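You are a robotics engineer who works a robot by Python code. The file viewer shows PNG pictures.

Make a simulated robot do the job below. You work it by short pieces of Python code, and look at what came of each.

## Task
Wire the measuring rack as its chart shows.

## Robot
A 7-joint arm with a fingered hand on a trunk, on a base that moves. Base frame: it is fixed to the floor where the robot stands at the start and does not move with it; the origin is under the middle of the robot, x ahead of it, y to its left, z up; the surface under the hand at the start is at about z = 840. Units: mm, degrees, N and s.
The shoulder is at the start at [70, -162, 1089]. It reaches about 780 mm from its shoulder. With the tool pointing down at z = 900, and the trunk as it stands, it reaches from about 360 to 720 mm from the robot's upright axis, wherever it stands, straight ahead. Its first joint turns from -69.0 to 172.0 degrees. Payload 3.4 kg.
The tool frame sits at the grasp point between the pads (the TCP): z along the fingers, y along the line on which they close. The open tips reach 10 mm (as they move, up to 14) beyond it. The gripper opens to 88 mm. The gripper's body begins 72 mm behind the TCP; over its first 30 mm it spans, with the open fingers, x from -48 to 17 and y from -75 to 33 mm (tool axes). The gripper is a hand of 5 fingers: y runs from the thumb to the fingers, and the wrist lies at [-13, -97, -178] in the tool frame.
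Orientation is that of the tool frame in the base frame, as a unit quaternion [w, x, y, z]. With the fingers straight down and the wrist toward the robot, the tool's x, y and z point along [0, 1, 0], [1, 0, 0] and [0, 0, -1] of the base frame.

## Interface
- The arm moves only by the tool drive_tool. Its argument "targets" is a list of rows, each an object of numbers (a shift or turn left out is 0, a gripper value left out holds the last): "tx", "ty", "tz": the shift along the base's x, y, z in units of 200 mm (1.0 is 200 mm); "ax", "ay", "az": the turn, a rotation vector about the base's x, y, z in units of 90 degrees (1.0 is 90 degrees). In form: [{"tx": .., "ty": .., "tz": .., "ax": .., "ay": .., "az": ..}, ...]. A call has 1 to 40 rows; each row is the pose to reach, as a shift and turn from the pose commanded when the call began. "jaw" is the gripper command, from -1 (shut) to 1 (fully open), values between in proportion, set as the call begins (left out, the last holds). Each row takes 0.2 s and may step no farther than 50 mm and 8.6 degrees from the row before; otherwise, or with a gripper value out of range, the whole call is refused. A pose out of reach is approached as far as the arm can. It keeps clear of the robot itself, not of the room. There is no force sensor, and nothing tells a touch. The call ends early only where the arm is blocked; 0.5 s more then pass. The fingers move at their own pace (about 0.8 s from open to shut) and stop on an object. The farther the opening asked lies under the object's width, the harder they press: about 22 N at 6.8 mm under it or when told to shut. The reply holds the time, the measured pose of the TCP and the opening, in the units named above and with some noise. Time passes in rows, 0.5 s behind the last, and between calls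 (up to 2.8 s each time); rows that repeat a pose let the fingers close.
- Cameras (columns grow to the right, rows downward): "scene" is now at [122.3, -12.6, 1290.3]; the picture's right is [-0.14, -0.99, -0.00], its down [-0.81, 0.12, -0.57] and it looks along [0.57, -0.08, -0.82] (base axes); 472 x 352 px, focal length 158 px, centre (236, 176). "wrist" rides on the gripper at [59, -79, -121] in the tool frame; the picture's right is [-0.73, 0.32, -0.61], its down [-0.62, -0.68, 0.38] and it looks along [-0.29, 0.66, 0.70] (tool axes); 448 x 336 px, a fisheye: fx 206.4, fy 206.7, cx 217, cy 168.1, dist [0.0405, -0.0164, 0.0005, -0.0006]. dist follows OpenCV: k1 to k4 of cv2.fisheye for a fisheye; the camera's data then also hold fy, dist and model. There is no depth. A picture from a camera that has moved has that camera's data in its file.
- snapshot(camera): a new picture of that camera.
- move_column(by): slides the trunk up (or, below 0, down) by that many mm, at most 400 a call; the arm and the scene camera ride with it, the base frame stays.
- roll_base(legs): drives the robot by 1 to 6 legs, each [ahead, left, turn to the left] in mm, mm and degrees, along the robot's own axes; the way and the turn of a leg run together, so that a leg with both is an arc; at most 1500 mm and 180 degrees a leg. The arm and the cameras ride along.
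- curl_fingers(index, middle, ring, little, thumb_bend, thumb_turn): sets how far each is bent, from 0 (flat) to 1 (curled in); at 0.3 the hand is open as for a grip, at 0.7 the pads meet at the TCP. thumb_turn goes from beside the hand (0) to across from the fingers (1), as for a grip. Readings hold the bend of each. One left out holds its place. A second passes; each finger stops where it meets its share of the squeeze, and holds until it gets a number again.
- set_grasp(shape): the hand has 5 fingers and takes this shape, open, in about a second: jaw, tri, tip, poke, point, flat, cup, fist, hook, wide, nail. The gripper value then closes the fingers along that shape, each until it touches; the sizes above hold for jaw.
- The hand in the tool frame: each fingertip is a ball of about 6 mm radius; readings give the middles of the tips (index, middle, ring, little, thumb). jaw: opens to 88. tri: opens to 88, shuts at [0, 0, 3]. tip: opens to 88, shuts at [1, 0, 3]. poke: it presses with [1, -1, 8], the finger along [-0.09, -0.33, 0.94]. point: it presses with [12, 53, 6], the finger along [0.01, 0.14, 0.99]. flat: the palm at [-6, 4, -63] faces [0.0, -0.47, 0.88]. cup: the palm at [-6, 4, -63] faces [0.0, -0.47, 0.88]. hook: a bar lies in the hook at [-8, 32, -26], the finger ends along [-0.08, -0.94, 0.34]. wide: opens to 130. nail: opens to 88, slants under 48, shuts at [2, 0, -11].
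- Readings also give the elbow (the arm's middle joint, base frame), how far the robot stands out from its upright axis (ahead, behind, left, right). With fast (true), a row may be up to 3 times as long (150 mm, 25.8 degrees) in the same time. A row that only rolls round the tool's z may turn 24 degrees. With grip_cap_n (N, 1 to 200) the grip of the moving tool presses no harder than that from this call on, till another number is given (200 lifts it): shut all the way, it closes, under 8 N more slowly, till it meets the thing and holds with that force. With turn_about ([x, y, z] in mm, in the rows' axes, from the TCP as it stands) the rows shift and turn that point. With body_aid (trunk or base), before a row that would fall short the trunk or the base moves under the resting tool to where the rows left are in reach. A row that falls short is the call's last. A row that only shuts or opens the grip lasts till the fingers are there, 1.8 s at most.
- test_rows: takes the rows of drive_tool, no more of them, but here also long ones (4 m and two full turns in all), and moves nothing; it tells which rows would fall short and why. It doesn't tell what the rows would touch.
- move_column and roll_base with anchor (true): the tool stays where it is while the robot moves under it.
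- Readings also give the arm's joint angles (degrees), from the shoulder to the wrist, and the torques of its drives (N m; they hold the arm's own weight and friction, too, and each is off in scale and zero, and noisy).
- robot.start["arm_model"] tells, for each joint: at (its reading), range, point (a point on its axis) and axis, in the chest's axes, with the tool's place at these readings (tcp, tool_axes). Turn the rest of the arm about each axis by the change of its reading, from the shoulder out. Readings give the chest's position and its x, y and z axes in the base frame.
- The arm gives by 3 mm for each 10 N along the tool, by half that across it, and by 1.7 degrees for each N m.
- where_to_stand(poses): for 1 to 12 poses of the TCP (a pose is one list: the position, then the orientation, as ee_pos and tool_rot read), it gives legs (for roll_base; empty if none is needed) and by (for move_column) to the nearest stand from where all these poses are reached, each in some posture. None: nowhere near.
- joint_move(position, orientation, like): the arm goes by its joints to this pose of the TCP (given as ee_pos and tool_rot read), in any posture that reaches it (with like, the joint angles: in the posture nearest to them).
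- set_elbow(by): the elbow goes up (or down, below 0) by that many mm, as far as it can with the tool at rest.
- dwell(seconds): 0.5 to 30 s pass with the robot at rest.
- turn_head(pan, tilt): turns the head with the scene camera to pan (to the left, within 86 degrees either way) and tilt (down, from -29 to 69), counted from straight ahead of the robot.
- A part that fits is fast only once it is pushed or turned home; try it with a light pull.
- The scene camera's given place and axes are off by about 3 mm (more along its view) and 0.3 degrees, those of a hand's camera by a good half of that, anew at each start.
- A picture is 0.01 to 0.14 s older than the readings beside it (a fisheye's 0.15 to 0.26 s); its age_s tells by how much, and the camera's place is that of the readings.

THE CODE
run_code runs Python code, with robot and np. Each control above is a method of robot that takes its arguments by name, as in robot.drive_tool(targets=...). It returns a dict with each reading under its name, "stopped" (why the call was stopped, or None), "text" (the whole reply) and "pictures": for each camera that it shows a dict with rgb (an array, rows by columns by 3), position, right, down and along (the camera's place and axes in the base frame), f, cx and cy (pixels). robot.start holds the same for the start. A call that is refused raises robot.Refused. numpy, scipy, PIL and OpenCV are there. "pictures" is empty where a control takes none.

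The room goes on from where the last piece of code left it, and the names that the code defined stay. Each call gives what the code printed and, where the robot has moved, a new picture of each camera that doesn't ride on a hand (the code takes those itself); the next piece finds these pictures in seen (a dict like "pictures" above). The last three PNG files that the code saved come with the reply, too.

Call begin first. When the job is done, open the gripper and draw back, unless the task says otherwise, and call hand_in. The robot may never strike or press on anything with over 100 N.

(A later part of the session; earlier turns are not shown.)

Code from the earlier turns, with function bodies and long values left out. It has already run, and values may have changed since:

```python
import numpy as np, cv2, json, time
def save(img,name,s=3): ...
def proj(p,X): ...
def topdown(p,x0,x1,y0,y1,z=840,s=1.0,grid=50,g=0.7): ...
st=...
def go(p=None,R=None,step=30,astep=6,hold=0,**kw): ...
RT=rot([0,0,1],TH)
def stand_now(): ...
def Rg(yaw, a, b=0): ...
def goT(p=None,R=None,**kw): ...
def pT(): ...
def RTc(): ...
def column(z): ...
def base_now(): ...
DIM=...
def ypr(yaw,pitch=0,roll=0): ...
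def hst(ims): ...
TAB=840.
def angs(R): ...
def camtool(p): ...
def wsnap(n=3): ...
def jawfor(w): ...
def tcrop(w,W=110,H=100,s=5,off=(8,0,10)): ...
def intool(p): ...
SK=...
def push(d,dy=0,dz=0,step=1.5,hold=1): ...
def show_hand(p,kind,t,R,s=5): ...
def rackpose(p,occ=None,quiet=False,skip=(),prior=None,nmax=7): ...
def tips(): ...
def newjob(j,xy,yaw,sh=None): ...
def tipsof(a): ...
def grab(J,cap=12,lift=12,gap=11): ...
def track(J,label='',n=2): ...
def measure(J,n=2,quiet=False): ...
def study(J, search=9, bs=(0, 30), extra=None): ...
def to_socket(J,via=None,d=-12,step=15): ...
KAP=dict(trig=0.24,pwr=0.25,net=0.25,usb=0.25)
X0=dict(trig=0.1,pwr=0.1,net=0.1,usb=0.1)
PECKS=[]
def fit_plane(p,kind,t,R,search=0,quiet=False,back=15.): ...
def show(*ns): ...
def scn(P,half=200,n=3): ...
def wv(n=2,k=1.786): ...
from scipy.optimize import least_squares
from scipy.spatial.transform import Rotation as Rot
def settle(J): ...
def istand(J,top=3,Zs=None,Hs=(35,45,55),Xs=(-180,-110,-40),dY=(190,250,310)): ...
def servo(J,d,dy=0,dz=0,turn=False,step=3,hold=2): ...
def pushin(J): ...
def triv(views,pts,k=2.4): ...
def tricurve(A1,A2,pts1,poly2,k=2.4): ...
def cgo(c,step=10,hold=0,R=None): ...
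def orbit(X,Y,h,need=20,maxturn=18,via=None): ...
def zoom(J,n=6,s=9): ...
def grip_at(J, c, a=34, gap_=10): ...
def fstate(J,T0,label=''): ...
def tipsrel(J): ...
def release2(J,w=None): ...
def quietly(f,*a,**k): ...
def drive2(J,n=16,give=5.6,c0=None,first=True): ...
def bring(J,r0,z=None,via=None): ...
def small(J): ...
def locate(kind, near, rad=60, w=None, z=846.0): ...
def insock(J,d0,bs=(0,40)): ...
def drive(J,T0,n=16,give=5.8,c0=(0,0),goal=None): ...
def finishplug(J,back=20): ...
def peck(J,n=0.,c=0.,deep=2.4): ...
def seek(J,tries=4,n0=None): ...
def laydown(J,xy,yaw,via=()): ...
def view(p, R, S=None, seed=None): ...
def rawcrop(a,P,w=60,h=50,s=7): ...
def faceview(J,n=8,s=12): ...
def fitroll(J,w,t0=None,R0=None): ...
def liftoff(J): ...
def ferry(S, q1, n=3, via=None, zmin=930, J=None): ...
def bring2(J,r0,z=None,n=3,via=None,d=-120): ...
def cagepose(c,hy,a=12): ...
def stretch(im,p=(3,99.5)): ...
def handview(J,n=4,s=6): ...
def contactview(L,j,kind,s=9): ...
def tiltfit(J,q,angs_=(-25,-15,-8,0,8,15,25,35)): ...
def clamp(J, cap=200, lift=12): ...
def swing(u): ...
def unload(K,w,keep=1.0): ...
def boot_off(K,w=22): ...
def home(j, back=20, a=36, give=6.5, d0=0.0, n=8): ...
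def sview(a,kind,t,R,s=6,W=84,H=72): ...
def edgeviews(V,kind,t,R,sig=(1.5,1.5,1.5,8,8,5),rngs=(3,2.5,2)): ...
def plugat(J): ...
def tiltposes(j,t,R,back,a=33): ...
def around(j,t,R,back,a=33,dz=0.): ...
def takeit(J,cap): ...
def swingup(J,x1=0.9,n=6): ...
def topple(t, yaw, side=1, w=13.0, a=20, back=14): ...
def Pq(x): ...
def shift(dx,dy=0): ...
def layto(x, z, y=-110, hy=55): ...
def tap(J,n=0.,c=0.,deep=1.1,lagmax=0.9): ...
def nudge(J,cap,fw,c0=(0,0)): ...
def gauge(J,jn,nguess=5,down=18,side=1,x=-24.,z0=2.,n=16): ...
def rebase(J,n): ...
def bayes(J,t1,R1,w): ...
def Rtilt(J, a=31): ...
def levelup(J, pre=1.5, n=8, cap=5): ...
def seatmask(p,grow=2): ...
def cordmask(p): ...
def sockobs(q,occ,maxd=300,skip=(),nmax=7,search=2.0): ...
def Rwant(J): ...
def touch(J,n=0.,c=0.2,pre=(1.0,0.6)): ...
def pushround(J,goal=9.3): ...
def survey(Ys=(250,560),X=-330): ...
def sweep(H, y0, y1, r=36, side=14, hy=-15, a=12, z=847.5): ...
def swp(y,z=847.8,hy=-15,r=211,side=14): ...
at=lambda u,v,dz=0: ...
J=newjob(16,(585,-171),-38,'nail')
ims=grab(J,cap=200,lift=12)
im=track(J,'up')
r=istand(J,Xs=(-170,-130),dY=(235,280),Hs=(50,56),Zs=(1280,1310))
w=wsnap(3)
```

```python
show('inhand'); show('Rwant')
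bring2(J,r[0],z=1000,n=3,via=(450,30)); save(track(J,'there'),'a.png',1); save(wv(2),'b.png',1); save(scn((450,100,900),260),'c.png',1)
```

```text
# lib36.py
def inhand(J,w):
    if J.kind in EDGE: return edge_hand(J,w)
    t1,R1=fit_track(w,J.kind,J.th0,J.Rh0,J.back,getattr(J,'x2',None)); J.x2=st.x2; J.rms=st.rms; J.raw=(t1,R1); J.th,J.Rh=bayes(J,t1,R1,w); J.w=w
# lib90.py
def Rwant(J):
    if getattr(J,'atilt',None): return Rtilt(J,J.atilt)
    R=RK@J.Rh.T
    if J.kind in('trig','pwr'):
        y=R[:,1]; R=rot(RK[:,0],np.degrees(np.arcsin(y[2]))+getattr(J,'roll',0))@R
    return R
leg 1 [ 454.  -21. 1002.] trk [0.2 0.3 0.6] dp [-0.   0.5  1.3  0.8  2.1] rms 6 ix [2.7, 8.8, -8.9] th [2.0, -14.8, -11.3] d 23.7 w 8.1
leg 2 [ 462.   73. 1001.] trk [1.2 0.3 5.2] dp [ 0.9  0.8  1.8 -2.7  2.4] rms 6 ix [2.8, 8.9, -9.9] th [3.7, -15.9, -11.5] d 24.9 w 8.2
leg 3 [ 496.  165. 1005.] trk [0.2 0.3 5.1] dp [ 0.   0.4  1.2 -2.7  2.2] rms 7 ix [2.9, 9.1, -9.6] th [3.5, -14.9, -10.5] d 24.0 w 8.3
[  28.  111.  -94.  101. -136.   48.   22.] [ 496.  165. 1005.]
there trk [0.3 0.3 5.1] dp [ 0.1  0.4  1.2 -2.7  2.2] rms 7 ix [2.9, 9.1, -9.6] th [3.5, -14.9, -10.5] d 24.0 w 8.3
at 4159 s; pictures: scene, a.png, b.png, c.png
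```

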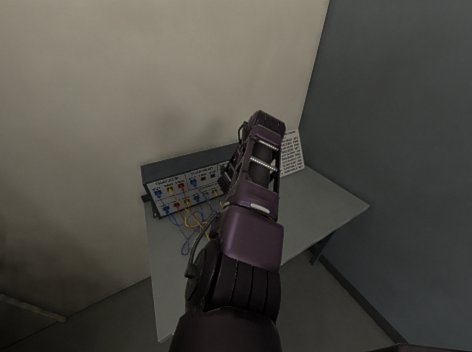

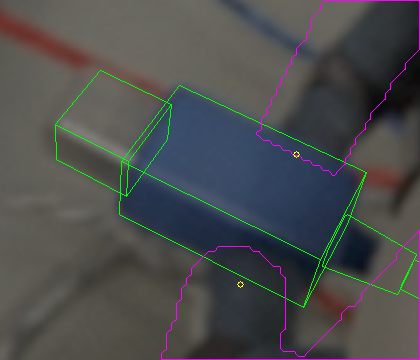

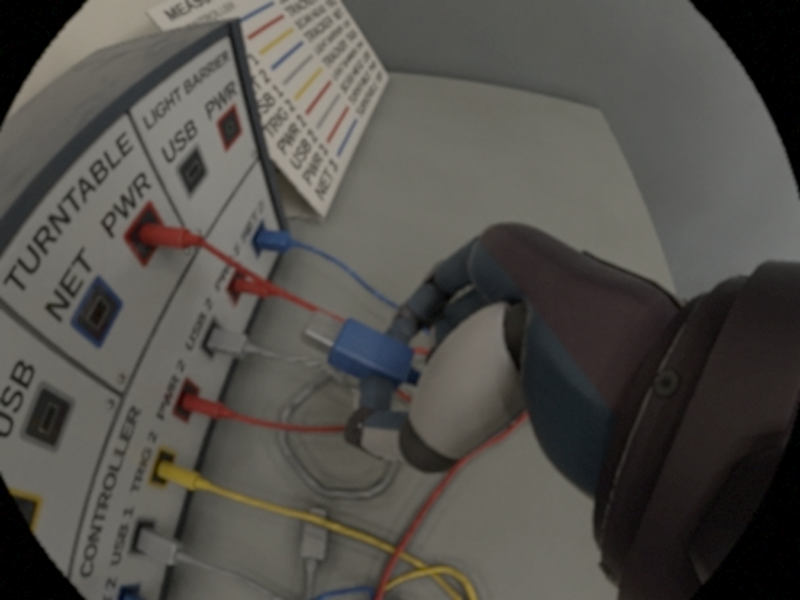

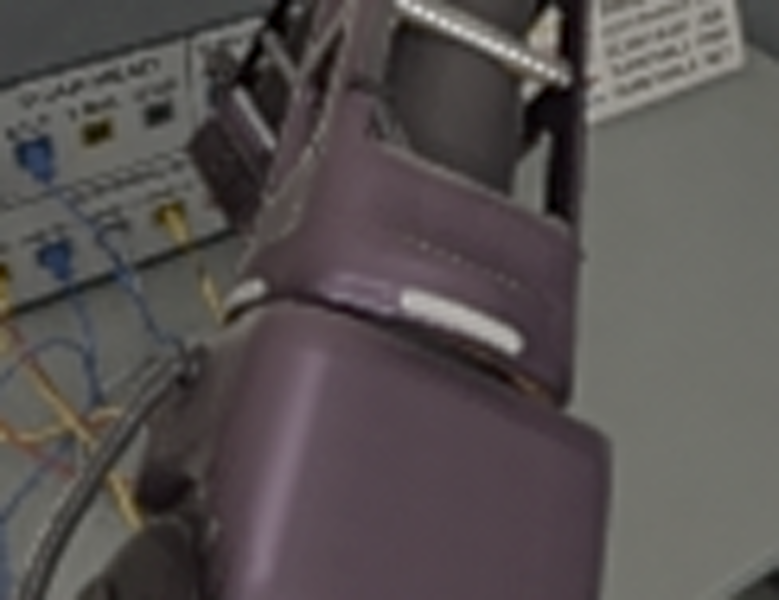

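```python
w=wsnap(3); print(fitroll(J,w)[0])
to_socket(J,d=-12); servo(J,-6,turn=True); m=measure(J)
w=wsnap(3); print(fitroll(J,w)[0]); save(handview(J),'a.png',1); save(wv(2),'b.png',1)
show('seek'); show('drive2')
```

```text
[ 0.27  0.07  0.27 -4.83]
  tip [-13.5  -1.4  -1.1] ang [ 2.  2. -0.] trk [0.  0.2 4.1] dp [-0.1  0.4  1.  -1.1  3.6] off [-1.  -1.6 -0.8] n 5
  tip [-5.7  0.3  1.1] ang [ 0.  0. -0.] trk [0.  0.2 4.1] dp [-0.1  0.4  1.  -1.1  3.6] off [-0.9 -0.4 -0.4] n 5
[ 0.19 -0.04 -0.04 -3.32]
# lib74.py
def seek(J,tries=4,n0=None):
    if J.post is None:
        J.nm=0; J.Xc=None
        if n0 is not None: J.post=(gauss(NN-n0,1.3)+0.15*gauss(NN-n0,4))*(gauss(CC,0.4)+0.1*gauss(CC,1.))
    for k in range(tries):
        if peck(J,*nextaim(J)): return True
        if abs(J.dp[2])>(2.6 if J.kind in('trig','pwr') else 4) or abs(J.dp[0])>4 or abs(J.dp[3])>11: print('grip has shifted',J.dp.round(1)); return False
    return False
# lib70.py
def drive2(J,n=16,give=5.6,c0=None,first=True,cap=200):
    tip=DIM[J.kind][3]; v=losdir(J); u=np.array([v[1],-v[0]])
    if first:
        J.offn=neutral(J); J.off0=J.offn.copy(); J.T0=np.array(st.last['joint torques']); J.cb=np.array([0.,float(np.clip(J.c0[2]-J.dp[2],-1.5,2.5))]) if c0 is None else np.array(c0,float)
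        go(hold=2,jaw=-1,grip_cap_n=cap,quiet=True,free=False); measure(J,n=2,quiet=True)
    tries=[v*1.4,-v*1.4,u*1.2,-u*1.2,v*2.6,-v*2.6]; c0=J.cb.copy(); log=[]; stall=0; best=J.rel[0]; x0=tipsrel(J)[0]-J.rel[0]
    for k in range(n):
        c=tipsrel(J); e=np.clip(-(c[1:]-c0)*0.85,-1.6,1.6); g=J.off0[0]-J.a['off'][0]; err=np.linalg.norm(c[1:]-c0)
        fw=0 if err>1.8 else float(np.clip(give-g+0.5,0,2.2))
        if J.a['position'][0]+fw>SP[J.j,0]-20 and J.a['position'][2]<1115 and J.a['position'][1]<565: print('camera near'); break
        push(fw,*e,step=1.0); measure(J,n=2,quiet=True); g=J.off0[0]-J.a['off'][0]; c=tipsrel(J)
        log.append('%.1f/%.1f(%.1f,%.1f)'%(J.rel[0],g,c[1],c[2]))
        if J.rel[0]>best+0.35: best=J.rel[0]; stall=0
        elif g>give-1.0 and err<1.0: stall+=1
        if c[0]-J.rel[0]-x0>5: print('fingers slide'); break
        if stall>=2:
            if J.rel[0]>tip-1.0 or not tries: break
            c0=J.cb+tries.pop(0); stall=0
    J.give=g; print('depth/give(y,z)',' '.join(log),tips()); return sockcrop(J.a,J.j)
at 4162 s; pictures: scene, a.png, b.png
```

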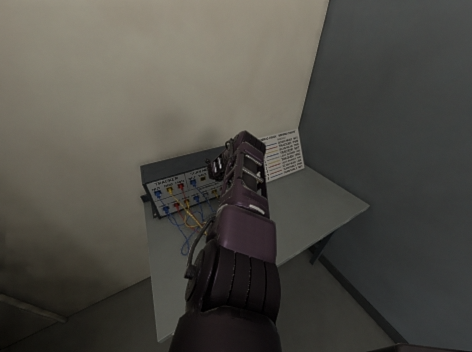

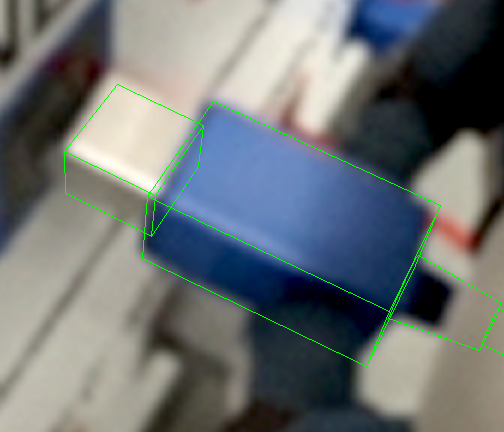

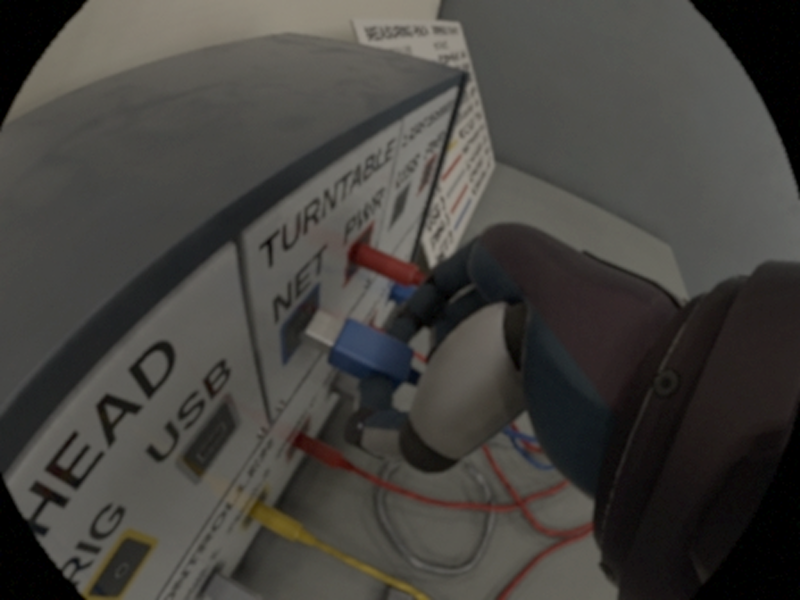

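```python
J.Rh0=J.Rh0@ypr(0,0,-3.0); measure(J); servo(J,-5,turn=True); measure(J)
ok=seek(J,4,n0=1.5); print(ok); save(handview(J),'a.png',1)
```

```text
tip [-5.8  0.2  1.3] ang [-0.  0. -3.] trk [-0.   0.2  4.5] dp [-0.2  0.4  1.1 -1.5  3.7] off [-0.9 -0.4 -0.3] n 5
  tip [-4.1 -0.1 -0.4] ang [-0. -0. -0.] trk [-0.   0.2  4.3] dp [-0.2  0.5  1.3 -1.4  3.6] off [ 0.5 -0.7 -0.7] n 5
peck 1.5 0.0 miss X [-3.4, -2.5, -2.5, -2.2, -1.6, -1.7] n,c 1.6 -0.3 ang [ 0. -0. -0.] dp [-1.1  0.4  1.2 -1.   3.7]
peck -0.0 0.0 miss X [-2.7, -2.2, -2.2, -1.6, -1.4, -1.6] n,c -0.8 -0.7 ang [ 1. -0. -1.] dp [-1.2  0.9  2.  -4.2  4. ]
peck 0.3 0.1 miss X [-1.7, -1.7, -2.1, -1.6, -1.1, -1.3] n,c 0.4 -0.6 ang [-7.  6.  6.] dp [  0.4   0.8   2.2 -12.    8.9]
grip has shifted [  1.    0.4   1.9 -13.3   7.7]
False
at 4185 s; pictures: scene, a.png
```

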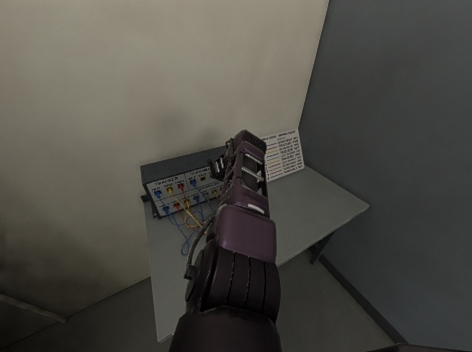

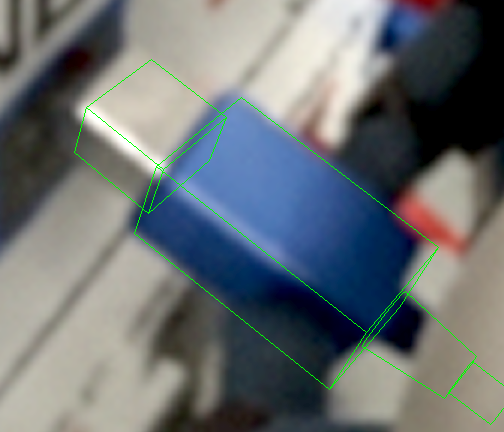

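```python
show('peck'); show('bayes'); print(tips())
w=wsnap(3); fr=fitroll(J,w); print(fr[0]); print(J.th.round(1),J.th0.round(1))
save(hst([show_hand(w,J.kind,J.th,J.Rh),show_hand(w,J.kind,*fr[1])]),'a.png',1); save(wv(2),'b.png',1)
```

```text
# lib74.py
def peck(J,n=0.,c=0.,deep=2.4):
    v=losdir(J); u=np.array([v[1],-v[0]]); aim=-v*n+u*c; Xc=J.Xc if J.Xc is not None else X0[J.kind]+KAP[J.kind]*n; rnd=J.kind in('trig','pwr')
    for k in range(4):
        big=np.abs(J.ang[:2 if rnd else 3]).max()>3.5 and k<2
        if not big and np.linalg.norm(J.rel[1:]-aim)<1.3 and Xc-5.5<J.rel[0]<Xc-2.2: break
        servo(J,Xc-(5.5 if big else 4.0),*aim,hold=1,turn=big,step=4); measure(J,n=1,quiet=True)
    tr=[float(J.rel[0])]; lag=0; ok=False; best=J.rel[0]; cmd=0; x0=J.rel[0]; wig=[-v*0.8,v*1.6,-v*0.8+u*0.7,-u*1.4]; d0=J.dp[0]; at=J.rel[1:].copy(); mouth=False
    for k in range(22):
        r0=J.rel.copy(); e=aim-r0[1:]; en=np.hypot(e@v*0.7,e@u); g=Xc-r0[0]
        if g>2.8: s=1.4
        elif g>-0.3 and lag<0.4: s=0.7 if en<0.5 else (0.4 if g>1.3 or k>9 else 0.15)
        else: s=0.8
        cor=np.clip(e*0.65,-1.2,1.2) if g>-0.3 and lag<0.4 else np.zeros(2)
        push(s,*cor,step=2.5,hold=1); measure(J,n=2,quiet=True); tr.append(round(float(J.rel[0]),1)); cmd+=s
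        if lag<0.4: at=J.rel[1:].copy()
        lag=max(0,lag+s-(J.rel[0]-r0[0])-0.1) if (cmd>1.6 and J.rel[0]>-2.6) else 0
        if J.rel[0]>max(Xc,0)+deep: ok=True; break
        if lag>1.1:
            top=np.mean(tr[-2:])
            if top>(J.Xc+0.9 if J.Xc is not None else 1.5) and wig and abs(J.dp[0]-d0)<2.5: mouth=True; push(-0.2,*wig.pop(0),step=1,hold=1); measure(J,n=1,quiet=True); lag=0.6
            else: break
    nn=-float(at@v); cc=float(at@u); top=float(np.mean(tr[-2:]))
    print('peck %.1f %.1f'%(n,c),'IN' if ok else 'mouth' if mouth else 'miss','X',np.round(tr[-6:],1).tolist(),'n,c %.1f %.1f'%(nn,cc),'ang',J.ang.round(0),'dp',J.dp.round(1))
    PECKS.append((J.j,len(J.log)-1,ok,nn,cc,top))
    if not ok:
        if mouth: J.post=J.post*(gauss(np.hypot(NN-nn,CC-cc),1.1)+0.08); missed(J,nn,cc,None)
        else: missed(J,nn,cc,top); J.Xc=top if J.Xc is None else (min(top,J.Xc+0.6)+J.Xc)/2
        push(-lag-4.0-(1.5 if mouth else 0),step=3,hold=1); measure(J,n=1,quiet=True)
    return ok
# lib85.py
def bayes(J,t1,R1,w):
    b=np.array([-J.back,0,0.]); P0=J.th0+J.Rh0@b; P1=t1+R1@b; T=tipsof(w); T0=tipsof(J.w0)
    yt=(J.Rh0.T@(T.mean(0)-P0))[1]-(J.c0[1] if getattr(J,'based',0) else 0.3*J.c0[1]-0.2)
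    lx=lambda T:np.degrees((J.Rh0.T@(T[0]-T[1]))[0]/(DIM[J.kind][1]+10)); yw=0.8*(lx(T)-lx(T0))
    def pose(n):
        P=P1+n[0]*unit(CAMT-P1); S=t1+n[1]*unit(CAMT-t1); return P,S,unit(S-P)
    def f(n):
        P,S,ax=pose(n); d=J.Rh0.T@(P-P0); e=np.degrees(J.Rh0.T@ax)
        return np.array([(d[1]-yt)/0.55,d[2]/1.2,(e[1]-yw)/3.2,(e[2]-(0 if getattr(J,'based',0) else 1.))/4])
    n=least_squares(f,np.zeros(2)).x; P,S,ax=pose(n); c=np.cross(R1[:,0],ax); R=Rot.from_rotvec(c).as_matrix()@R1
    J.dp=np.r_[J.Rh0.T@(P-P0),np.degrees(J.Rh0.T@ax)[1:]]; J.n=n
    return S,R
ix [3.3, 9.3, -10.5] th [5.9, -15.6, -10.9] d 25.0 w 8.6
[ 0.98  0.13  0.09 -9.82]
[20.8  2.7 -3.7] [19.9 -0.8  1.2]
at 4185 s; pictures: a.png, b.png
```

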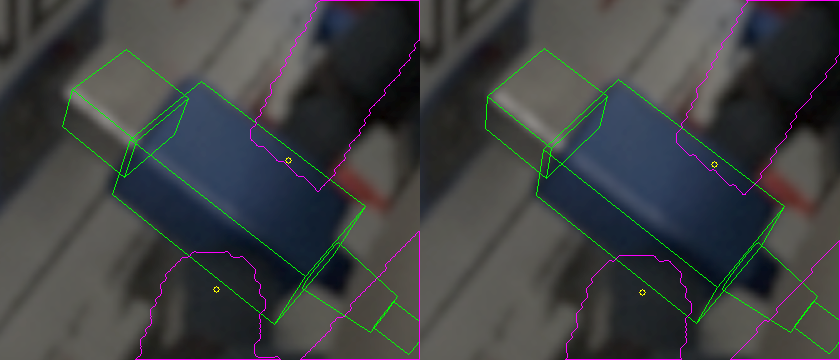

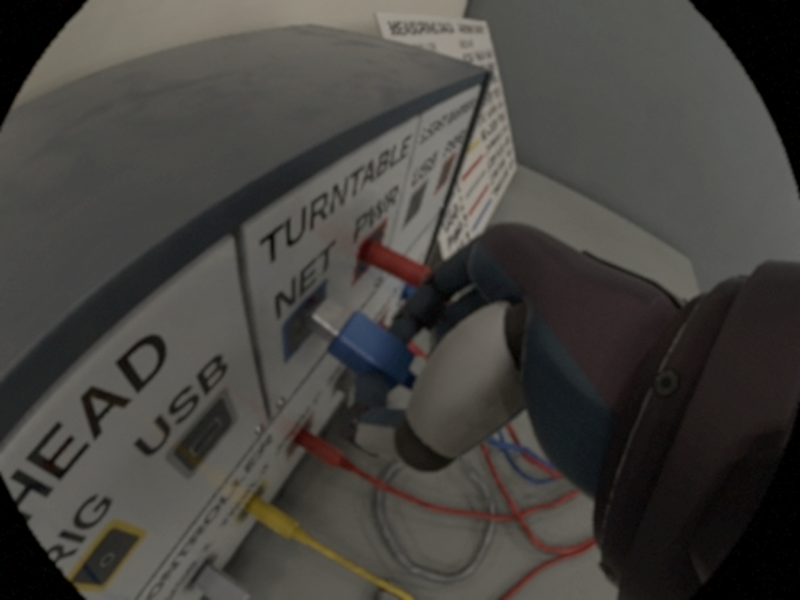

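```python
print(X0,KAP,DIM['net']); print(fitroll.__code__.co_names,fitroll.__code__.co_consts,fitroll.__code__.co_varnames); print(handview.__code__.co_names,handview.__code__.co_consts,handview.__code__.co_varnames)
show('fit_track'); show('show_hand'); show('rebase')
push(-10,step=4,hold=2); measure(J); w=wsnap(6); print(tips())
c=w['rgb'][160:230,160:250].astype(float); c=(np.clip((c-c.min())/(np.percentile(c,99.5)-c.min()),0,1)**0.75*255).astype(np.uint8)
save(cv2.resize(c,None,fx=10,fy=10,interpolation=cv2.INTER_CUBIC),'a.png',1)
```

```text
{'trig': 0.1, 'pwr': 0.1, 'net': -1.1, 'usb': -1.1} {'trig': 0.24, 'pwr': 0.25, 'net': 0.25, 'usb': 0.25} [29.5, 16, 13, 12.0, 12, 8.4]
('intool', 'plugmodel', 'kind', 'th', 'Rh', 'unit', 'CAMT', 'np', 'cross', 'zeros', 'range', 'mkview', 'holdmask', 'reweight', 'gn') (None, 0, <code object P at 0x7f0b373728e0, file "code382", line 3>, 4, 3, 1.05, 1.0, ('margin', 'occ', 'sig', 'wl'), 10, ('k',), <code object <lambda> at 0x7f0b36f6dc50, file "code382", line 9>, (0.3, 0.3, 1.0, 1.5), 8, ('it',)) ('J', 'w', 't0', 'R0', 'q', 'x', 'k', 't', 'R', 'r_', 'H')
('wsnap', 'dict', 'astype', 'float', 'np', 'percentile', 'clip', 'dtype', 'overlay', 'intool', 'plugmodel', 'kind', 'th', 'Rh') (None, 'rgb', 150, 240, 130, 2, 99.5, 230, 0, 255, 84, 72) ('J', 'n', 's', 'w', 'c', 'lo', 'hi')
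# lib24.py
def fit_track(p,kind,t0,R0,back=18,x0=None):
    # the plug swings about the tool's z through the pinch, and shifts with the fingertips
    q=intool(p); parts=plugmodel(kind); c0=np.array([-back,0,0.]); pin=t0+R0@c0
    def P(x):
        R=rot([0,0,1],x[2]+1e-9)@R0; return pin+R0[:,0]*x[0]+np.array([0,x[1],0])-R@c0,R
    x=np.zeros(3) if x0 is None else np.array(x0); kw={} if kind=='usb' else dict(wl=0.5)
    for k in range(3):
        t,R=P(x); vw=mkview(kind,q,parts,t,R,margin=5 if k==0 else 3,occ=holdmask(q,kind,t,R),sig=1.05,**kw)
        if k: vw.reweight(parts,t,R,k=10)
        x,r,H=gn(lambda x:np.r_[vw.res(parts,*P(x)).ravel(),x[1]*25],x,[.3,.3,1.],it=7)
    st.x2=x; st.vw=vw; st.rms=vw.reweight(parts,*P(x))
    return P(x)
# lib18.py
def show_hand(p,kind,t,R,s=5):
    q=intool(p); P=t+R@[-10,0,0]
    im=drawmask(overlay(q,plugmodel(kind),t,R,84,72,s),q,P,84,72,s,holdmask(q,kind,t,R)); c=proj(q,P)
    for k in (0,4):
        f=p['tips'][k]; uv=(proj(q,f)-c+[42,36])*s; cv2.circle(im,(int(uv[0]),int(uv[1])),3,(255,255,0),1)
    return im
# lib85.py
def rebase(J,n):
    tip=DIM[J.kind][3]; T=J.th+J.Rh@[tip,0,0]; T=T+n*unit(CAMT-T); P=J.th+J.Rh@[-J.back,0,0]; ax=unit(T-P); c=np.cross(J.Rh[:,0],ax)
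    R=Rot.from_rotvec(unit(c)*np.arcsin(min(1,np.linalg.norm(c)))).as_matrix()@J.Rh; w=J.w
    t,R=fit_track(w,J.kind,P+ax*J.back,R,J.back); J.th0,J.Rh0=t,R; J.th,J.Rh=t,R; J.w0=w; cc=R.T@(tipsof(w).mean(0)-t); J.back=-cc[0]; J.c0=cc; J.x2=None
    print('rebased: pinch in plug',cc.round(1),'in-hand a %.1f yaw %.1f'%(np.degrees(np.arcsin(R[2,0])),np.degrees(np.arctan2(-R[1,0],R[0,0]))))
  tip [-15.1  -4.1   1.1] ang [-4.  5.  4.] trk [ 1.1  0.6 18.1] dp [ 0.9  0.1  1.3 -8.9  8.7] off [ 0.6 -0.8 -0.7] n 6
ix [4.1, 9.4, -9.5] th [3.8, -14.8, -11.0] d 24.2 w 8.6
at 4186 s; pictures: scene, a.png
```

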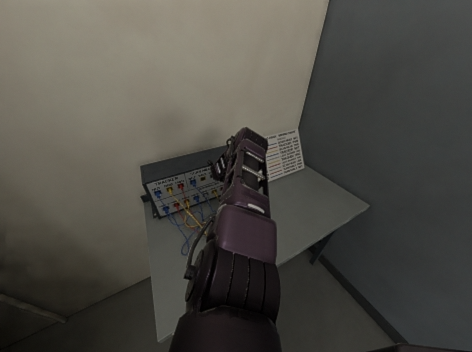

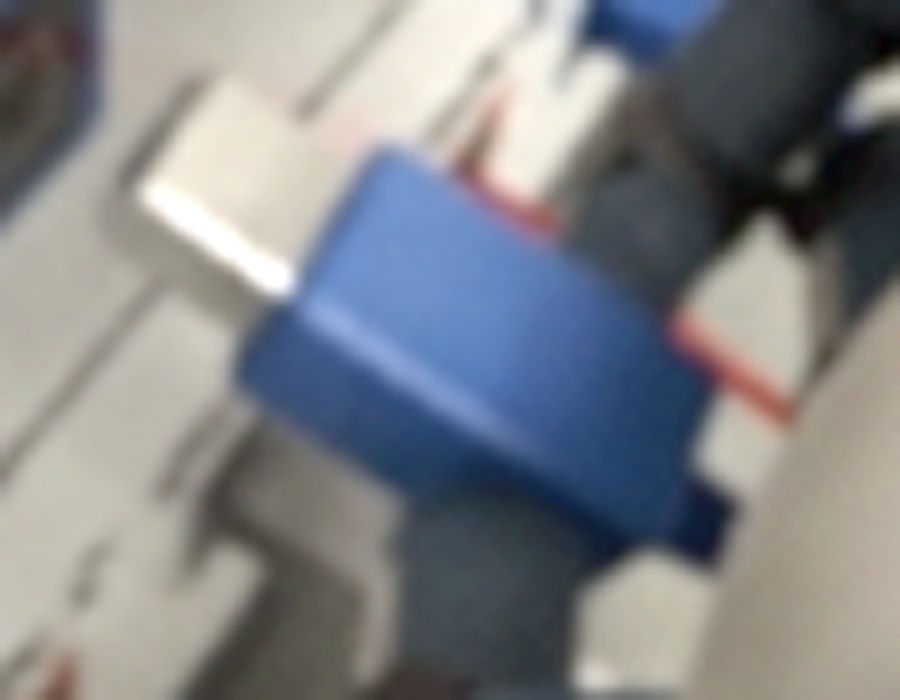

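```python
q=intool(w); L,Wd,Ht,TL,TW,TH=DIM['net']; e=0.3
M=np.array([[-e,Wd/2-e,Ht/2-e],[-e,-Wd/2,Ht/2],[0,Wd/2,-Ht/2],[-L,-Wd/2,Ht/2],[-L,Wd/2-e,Ht/2-e],[TL,TW/2-e,TH/2-e],[TL,-TW/2,TH/2]])
U=np.array([[302,305],[385,135],[232,372],[724,372],[660,545],[135,190],[205,68]])/10.+160-0.5
P0=J.th0+J.Rh0@[-J.back,0,0]; T=tipsof(w)
def pose(x):
    R=J.Rh0@Rot.from_rotvec(np.radians(x[3:])).as_matrix(); return P0+J.Rh0@x[:3]-R@[-J.back,0,0],R
def f_(x,sp=1.0):
    t,R=pose(x); c=(T-t)@R
    return np.r_[((proj(q,t+M@R.T)-U)/0.8).ravel(),x[0]/3,x[2]/2.5,(c[0,1]+c[1,1])/2/0.6]
s=least_squares(f_,np.zeros(6)); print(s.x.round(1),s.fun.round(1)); C=np.linalg.inv(s.jac.T@s.jac); print(np.sqrt(np.diag(C)).round(1))
t,R=pose(s.x); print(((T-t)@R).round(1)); print('a',np.degrees(np.arcsin(R[2,0])).round(1))
J.th,J.Rh=t,R; save(handview(J),'a.png',1.3); show('gauge')
```

```text
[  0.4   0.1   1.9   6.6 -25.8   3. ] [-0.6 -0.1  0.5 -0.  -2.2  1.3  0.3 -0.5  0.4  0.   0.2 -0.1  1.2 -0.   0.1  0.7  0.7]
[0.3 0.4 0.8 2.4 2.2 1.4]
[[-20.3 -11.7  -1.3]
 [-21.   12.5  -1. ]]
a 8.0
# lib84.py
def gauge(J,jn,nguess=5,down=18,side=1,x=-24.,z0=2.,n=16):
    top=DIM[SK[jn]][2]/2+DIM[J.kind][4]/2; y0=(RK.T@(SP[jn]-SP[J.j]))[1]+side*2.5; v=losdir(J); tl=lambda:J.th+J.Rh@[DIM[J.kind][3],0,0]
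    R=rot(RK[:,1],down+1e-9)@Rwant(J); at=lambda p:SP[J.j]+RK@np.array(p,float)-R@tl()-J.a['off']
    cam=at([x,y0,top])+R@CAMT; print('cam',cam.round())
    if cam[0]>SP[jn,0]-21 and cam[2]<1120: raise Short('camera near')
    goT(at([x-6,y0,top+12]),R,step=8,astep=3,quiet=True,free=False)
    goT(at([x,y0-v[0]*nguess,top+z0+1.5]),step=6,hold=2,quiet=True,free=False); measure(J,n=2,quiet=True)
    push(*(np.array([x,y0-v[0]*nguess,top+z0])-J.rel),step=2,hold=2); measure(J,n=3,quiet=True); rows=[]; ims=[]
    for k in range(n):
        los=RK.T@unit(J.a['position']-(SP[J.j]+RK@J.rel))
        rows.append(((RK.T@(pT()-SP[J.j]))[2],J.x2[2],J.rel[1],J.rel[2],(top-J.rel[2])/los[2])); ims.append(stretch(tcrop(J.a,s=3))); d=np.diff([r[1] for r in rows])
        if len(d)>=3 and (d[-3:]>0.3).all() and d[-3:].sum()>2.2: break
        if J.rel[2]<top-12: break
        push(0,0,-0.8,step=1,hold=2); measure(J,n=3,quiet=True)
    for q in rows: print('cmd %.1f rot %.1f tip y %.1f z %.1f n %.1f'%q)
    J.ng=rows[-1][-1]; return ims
at 4186 s; pictures: a.png
```

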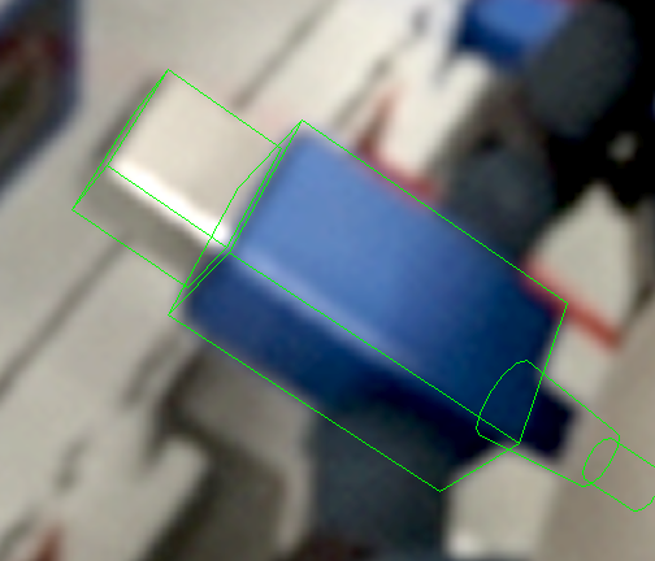

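```python
for n in ['regrip','setdown','orbit','column','missed','nextaim']: show(n)
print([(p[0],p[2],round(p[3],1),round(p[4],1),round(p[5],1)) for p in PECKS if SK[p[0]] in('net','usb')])
```

```text
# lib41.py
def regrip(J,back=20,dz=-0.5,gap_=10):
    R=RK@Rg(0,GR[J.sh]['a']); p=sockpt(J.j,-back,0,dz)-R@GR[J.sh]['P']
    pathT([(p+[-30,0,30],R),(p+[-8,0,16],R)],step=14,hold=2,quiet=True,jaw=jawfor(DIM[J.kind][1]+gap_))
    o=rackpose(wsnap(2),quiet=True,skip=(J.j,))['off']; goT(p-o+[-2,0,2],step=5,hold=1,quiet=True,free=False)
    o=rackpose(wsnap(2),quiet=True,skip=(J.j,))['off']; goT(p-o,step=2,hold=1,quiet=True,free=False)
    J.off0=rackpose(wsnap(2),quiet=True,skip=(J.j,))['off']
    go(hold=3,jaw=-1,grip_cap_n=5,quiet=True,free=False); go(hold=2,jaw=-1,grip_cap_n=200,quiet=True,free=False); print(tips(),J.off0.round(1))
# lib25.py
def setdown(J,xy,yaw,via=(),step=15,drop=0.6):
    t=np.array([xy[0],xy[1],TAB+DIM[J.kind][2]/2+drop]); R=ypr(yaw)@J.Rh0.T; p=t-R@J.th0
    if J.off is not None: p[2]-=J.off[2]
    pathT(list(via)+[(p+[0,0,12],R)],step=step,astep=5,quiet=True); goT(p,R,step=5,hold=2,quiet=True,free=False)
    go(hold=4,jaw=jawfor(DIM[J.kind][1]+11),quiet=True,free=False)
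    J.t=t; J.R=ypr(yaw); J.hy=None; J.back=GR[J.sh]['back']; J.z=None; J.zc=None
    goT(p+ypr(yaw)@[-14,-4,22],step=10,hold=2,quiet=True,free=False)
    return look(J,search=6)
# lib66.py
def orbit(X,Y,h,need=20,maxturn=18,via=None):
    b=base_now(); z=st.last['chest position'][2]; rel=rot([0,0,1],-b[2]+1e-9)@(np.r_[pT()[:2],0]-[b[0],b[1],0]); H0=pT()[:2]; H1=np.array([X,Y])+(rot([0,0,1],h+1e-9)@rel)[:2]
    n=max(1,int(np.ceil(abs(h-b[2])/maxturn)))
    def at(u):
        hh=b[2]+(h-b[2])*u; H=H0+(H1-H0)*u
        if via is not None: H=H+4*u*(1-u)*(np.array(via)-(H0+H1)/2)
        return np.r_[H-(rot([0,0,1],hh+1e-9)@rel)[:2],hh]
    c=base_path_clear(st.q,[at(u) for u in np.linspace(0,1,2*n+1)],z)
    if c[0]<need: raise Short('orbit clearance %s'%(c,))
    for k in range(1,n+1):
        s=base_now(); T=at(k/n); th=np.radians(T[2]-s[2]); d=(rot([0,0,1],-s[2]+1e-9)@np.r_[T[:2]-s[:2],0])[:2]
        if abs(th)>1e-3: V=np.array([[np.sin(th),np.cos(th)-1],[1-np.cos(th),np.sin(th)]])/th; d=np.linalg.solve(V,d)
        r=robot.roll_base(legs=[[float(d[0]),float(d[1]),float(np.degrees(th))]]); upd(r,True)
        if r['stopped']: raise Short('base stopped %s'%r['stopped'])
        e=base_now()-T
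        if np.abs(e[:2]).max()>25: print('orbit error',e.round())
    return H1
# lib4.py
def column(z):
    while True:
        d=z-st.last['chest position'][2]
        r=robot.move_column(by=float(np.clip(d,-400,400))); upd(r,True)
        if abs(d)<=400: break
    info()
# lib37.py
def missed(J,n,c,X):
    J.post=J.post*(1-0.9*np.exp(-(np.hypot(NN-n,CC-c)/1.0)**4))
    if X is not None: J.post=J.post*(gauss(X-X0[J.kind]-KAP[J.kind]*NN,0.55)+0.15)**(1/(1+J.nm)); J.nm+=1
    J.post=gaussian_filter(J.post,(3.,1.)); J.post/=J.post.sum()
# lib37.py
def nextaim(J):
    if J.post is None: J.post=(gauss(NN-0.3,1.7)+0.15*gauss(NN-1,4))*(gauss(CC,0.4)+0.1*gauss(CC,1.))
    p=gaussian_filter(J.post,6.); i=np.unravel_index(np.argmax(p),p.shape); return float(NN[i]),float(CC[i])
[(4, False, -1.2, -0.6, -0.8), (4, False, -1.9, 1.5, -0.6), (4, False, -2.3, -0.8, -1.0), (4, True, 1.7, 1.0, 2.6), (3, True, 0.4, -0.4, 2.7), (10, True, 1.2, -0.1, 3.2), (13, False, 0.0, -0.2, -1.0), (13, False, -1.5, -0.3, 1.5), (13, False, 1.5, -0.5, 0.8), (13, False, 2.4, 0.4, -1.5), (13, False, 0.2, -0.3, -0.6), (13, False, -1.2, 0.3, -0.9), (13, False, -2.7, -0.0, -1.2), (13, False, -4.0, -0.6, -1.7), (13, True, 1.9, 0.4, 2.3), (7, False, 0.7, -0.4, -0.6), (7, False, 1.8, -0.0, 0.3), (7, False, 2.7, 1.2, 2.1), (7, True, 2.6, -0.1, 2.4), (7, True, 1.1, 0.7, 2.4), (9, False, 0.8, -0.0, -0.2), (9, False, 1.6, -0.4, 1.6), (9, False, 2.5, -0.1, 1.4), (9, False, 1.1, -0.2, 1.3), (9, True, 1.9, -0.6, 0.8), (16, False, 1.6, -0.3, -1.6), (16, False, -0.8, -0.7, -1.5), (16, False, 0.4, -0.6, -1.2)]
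at 4186 s; pictures: none, as the robot has not moved
```

```python
goT(pT()+[-60,0,-10],Rg(0,34),step=14,astep=4,hold=1,quiet=True,free=False)
s=stand_now(); orbit(s[0]-110,s[1],s[2]); print(pT().round(),stand_now().round(),tips())
save(wv(3),'a.png',1); save(topdown(st.w,300,640,-80,330,z=846,s=2),'b.png',1)
```

```text
orbit error [  5. -36.   0.]
[434. 126. 992.] [-223.  405.   38. 1310.] ix [2.5, 9.0, -9.7] th [3.8, -14.8, -11.0] d 23.9 w 8.5
at 4190 s; pictures: scene, a.png, b.png
```

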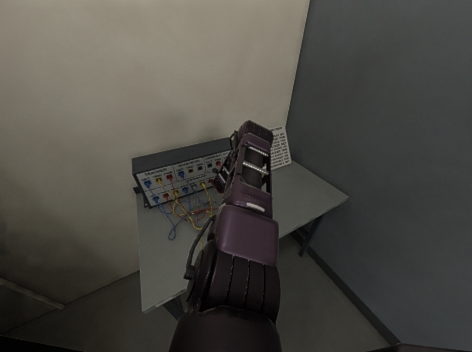

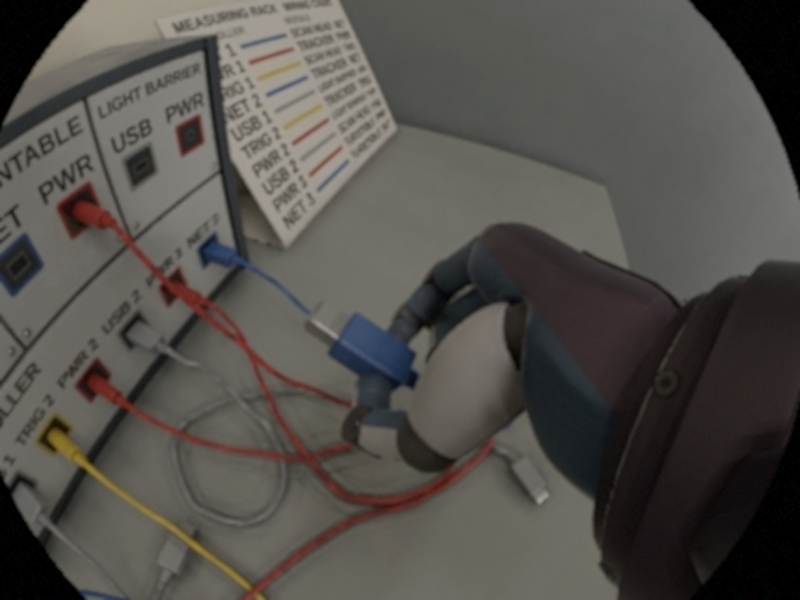

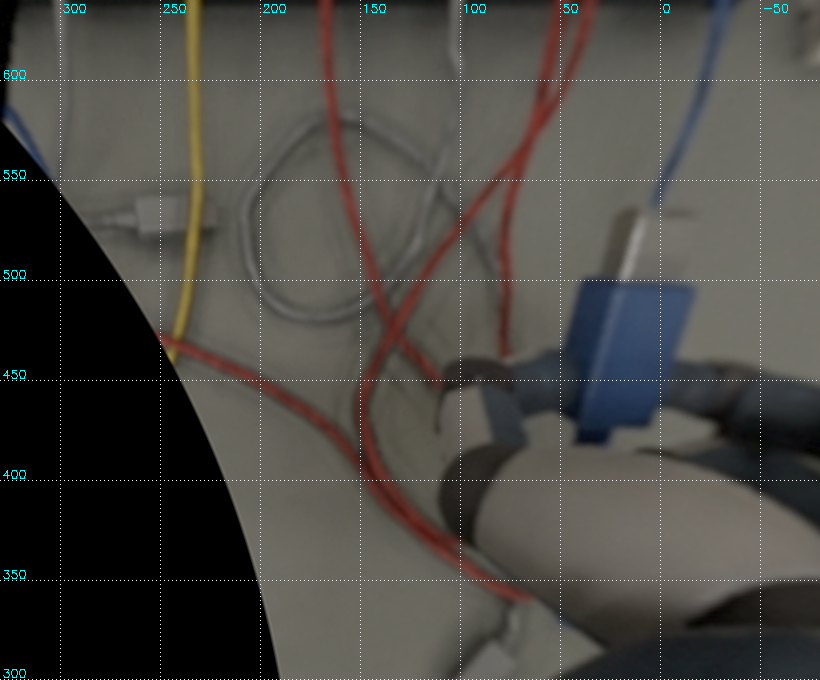

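```python
print(s, stand_now(), base_now(), st.q.round()); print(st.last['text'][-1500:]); show('stand_now'); show('base_now'); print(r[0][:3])
```

```text
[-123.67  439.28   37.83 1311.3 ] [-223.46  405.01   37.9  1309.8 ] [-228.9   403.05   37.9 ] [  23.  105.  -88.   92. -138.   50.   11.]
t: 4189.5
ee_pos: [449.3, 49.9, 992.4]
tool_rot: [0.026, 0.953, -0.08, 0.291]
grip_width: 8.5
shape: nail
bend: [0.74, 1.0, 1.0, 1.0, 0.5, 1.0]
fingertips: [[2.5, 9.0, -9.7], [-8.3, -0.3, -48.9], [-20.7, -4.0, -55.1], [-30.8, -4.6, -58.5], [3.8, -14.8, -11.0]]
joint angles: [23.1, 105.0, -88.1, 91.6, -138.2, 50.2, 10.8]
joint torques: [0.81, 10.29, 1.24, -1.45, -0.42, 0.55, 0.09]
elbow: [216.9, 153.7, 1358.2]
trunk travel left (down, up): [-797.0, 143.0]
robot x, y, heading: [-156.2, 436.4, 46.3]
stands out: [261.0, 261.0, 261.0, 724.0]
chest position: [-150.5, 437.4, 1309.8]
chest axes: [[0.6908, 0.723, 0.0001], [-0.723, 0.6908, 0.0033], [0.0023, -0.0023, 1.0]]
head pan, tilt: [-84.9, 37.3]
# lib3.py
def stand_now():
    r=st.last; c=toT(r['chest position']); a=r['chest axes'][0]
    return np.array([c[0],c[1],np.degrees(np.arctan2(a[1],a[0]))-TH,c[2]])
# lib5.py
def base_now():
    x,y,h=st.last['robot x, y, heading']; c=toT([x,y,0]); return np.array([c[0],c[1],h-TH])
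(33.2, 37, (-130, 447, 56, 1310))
at 4190 s; pictures: none, as the robot has not moved
```

```python
TH=float(np.degrees(np.arctan2(RT[1,0],RT[0,0]))); print(TH,stand_now().round(),base_now().round())
import dis,types
def gl(code):
    S_=set()
    for i in dis.get_instructions(code):
        if i.opname=='LOAD_GLOBAL': S_.add(i.argval)
    for k in code.co_consts:
        if isinstance(k,types.CodeType): S_|=gl(k)
    return S_
USED={}
for n_,v_ in list(globals().items()):
    if isinstance(v_,types.FunctionType) and v_.__globals__ is globals():
        for g_ in gl(v_.__code__):
            if g_ in globals() and not callable(globals()[g_]) and not isinstance(globals()[g_],types.ModuleType): USED.setdefault(g_,[]).append(n_)
print({k:(v[:3]) for k,v in USED.items() if len(k)<=3})
print(sorted(k for k in USED if len(k)>3))
```

```text
-9.9 [-223.  405.   56. 1310.] [-229.  403.   56.]
{'_K': ['fk_chest'], '_P0': ['fk_chest'], '_R0': ['fk_chest'], '_T0': ['fk_chest'], '_K2': ['fk_chest'], '_Q0': ['fk_chest'], '_A0': ['fk_chest'], 'st': ['upd', 'info', 'mkpath'], 'RT': ['toT', 'frT', 'goT'], 'QM': ['ik_chest'], 'QR': ['ik_chest', 'qsplit'], 'QH': ['ik_chest'], 'TH': ['stand_now', 'base_now'], 'DIM': ['plugmodel', 'fitdims', 'fit_table'], 'SS': ['raster'], 'CH': ['chartpts', 'clear'], 'TAB': ['fit_table', 'grasp_pose', 'setdown'], 'GR': ['gp', 'gpose', 'newjob'], 'rad': ['arc'], 'tex': ['chartfit'], 'CW': ['chartfit', 'chartdots', 'chartpnp'], 'CL': ['chartfit', 'chartdots', 'chartpnp'], '_SM': ['sockmodel'], 'FR': ['sockmodel'], 'SP': ['BA', 'sockpt', 'show_ins'], 'RK': ['sockpt', 'show_ins', 'tiprel'], 'Y': ['at'], 'c': ['at'], 'o': ['at', 'fp'], 'f': ['at', 'swp'], 'R': ['at', 'fp'], 'SK': ['fit_sock', 'newjob', 'seated'], 'GRP': ['BA2'], 'IDX': ['BA2'], 'CC': ['peck',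 'seek', 'nextaim'], 'KAP': ['peck', 'missed'], 'X0': ['peck', 'missed'], 'NN': ['peck', 'seek', 'nextaim'], 'J': ['watch', 'Pq', 'pose'], 'SN': ['home', 'seat_edges', '_seated'], 'F': ['fp'], 'SRC': ['show'], 'NEG': ['negplan'], 'Pc': ['cgo'], 'REF': ['finishplug'], 'QI': ['view'], 'dR': ['swing'], 'T': ['swing', 'f_'], 'ph': ['swing'], 'Rh': ['swing'], 'b': ['Pq'], 'u': ['Pq'], 'e1': ['Pq'], 'P0': ['Pq', 'pose'], 'los': ['Pq'], 'H': ['swp'], 'q': ['f_'], 'M': ['f_'], 'U': ['f_']}
['ALLSEEDS', 'CAMR', 'CAMT', 'EDGE', 'EOFF', 'FILLED', 'HANDS', 'HOLE', 'LEGS', 'MOUNT', 'PECKS', 'PINCH', 'Rdown', 'SEEDS', 'ZMIN', 'robot']
at 4190 s; pictures: none, as the robot has not moved
```

```python
def pinchT(): return pT()+RTc()@np.array([st.last['fingertips'][0],st.last['fingertips'][4]]).mean(0)
s_=stand_now(); orbit(s_[0]-62,s_[1]+78,s_[2]); column(1215)
R=Rg(0,37); pl=np.array([st.last['fingertips'][0],st.last['fingertips'][4]]).mean(0)
goT(np.array([368,203,885.])-R@pl,R,step=12,astep=4,hold=2,quiet=True); print(pinchT().round(1),st.q.round())
save(wv(3),'a.png',1); o=rackpose(st.w,quiet=True)['off']; print(o.round(1))
```

```text
t 4192.8 posT [375.9 208.3 899.4] err [0. 0. 0.] rerr [0. 0. 0.] q [  22  105  -88   92 -138   50   11] elb [ 133  269 1265] w 8.2 chz 1214.8
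[368.5 202.3 884.4] [  22.  102.  -92.   90. -145.   49.   21.]
[ 0.7 -0.1 -1.1]
at 4194 s; pictures: scene, a.png
```

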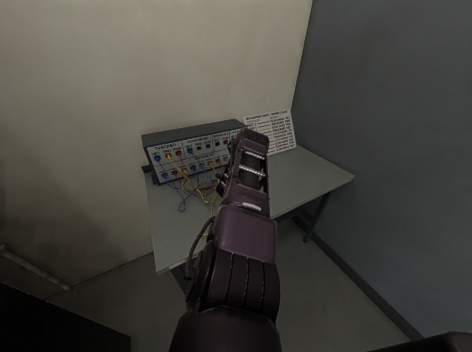

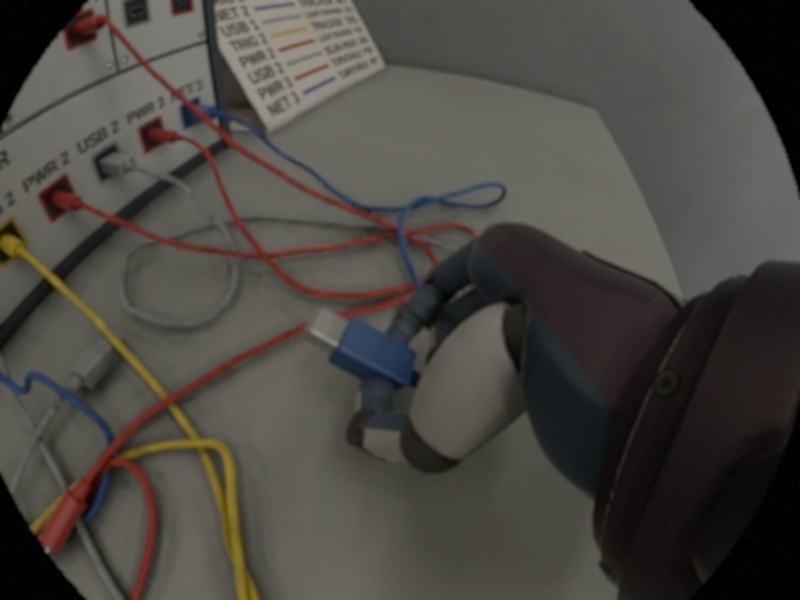

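```python
def reflat(J,xy,yaw,a=37,w_=None):
    R=Rg(yaw,a); pl=np.array([st.last['fingertips'][0],st.last['fingertips'][4]]).mean(0); at=lambda z:np.r_[xy,z]-R@pl; ims=[]
    goT(at(862),R,step=8,hold=2,quiet=True,free=False); o=rackpose(wsnap(2),quiet=True)['off']
    goT(at(851)-o,step=4,hold=2,quiet=True,free=False); ims.append(tcrop(wsnap(1),s=3))
    goT(at(846.0)-o,step=2,hold=3,quiet=True,free=False,jaw=-1,grip_cap_n=2); ims.append(tcrop(wsnap(1),s=3))
    go(hold=2,jaw=-1,grip_cap_n=5,quiet=True,free=False); go(hold=2,jaw=-1,grip_cap_n=200,quiet=True,free=False); J.off=o
    return ims
def adopt(J,yaw):
    w=wsnap(4); a=rackpose(w,quiet=True,prior=J.off); t0=np.r_[(pinchT()+a['off']+ypr(yaw)@[J.back,0,0])[:2],TAB+DIM[J.kind][2]/2]
    t,R=fit_plane(a,J.kind,t0,ypr(yaw),search=3); tt,Rt=camtool(a)
    J.th0,J.Rh0=Rt.T@(t-tt),Rt.T@R; J.th,J.Rh=J.th0,J.Rh0; J.w0=w; c=J.Rh0.T@(tipsof(w).mean(0)-J.th0); J.back=-c[0]; J.c0=c; J.x2=None; J.log=[]; J.post=None
    print('pinch in plug',c.round(1),'in-hand a %.1f'%np.degrees(np.arctan2(J.Rh0[2,0],J.Rh0[0,0])),tips()); return show_hand(w,J.kind,J.th0,J.Rh0)
ims=reflat(J,(368,203),0); im=adopt(J,0); save(hst(ims),'a.png',1); save(handview(J),'b.png',1.3)
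```

```text
fit net [386.6 197.6 846.5] [-8.  0.  0.] rms 5.3
pinch in plug [-21.    3.    0.6] in-hand a 36.7 ix [2.9, 7.2, -9.6] th [1.0, -15.3, -10.8] d 22.6 w 6.7
at 4199 s; pictures: scene, a.png, b.png
```

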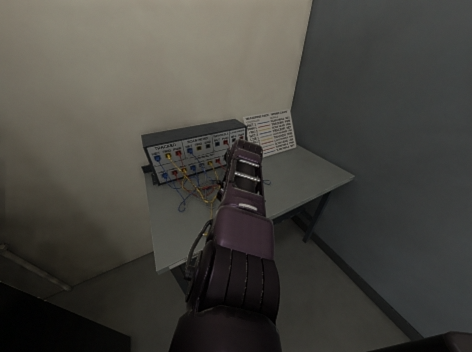

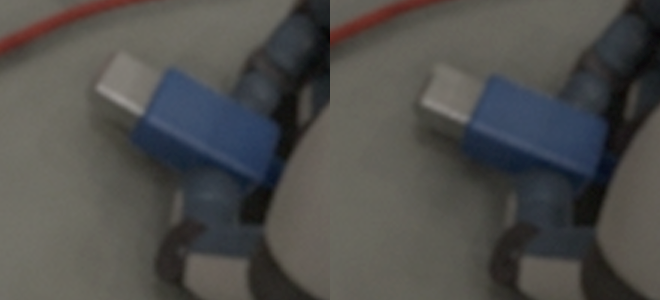

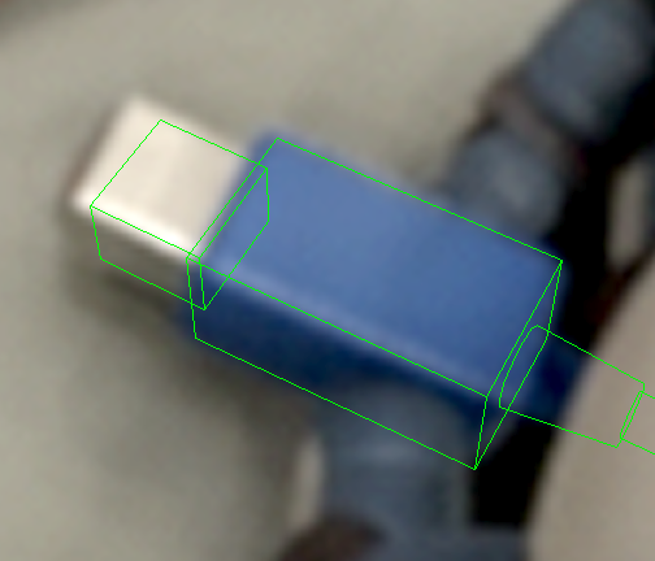

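```python
go(hold=4,jaw=jawfor(28),quiet=True,free=False); i0=tcrop(wsnap(1),s=3); goT(pT()+[-22,-5,30],step=10,hold=2,quiet=True,free=False)
a=wv(2); xy,yw=locate('net',(388,200),45,st.w); print(xy,yw); save(a,'b.png',1)
J=newjob(16,xy,yw,'nail'); J.hy=None; im=study(J,8); settle(J); print(J.t.round(1),np.round(angs(J.R),1),J.off.round(1)); save(hst([i0,im]),'a.png',1)
```

```text
[379.85 215.37] 53.077842608261
views [377.  218.2 852. ] [ 57.8   0.8 -15.2] pinch z 851.7
[377.  218.2 852. ] [ 57.8   0.8 -15.2] [-0.   0.1 -0. ]
at 4209 s; pictures: scene, b.png, a.png
```

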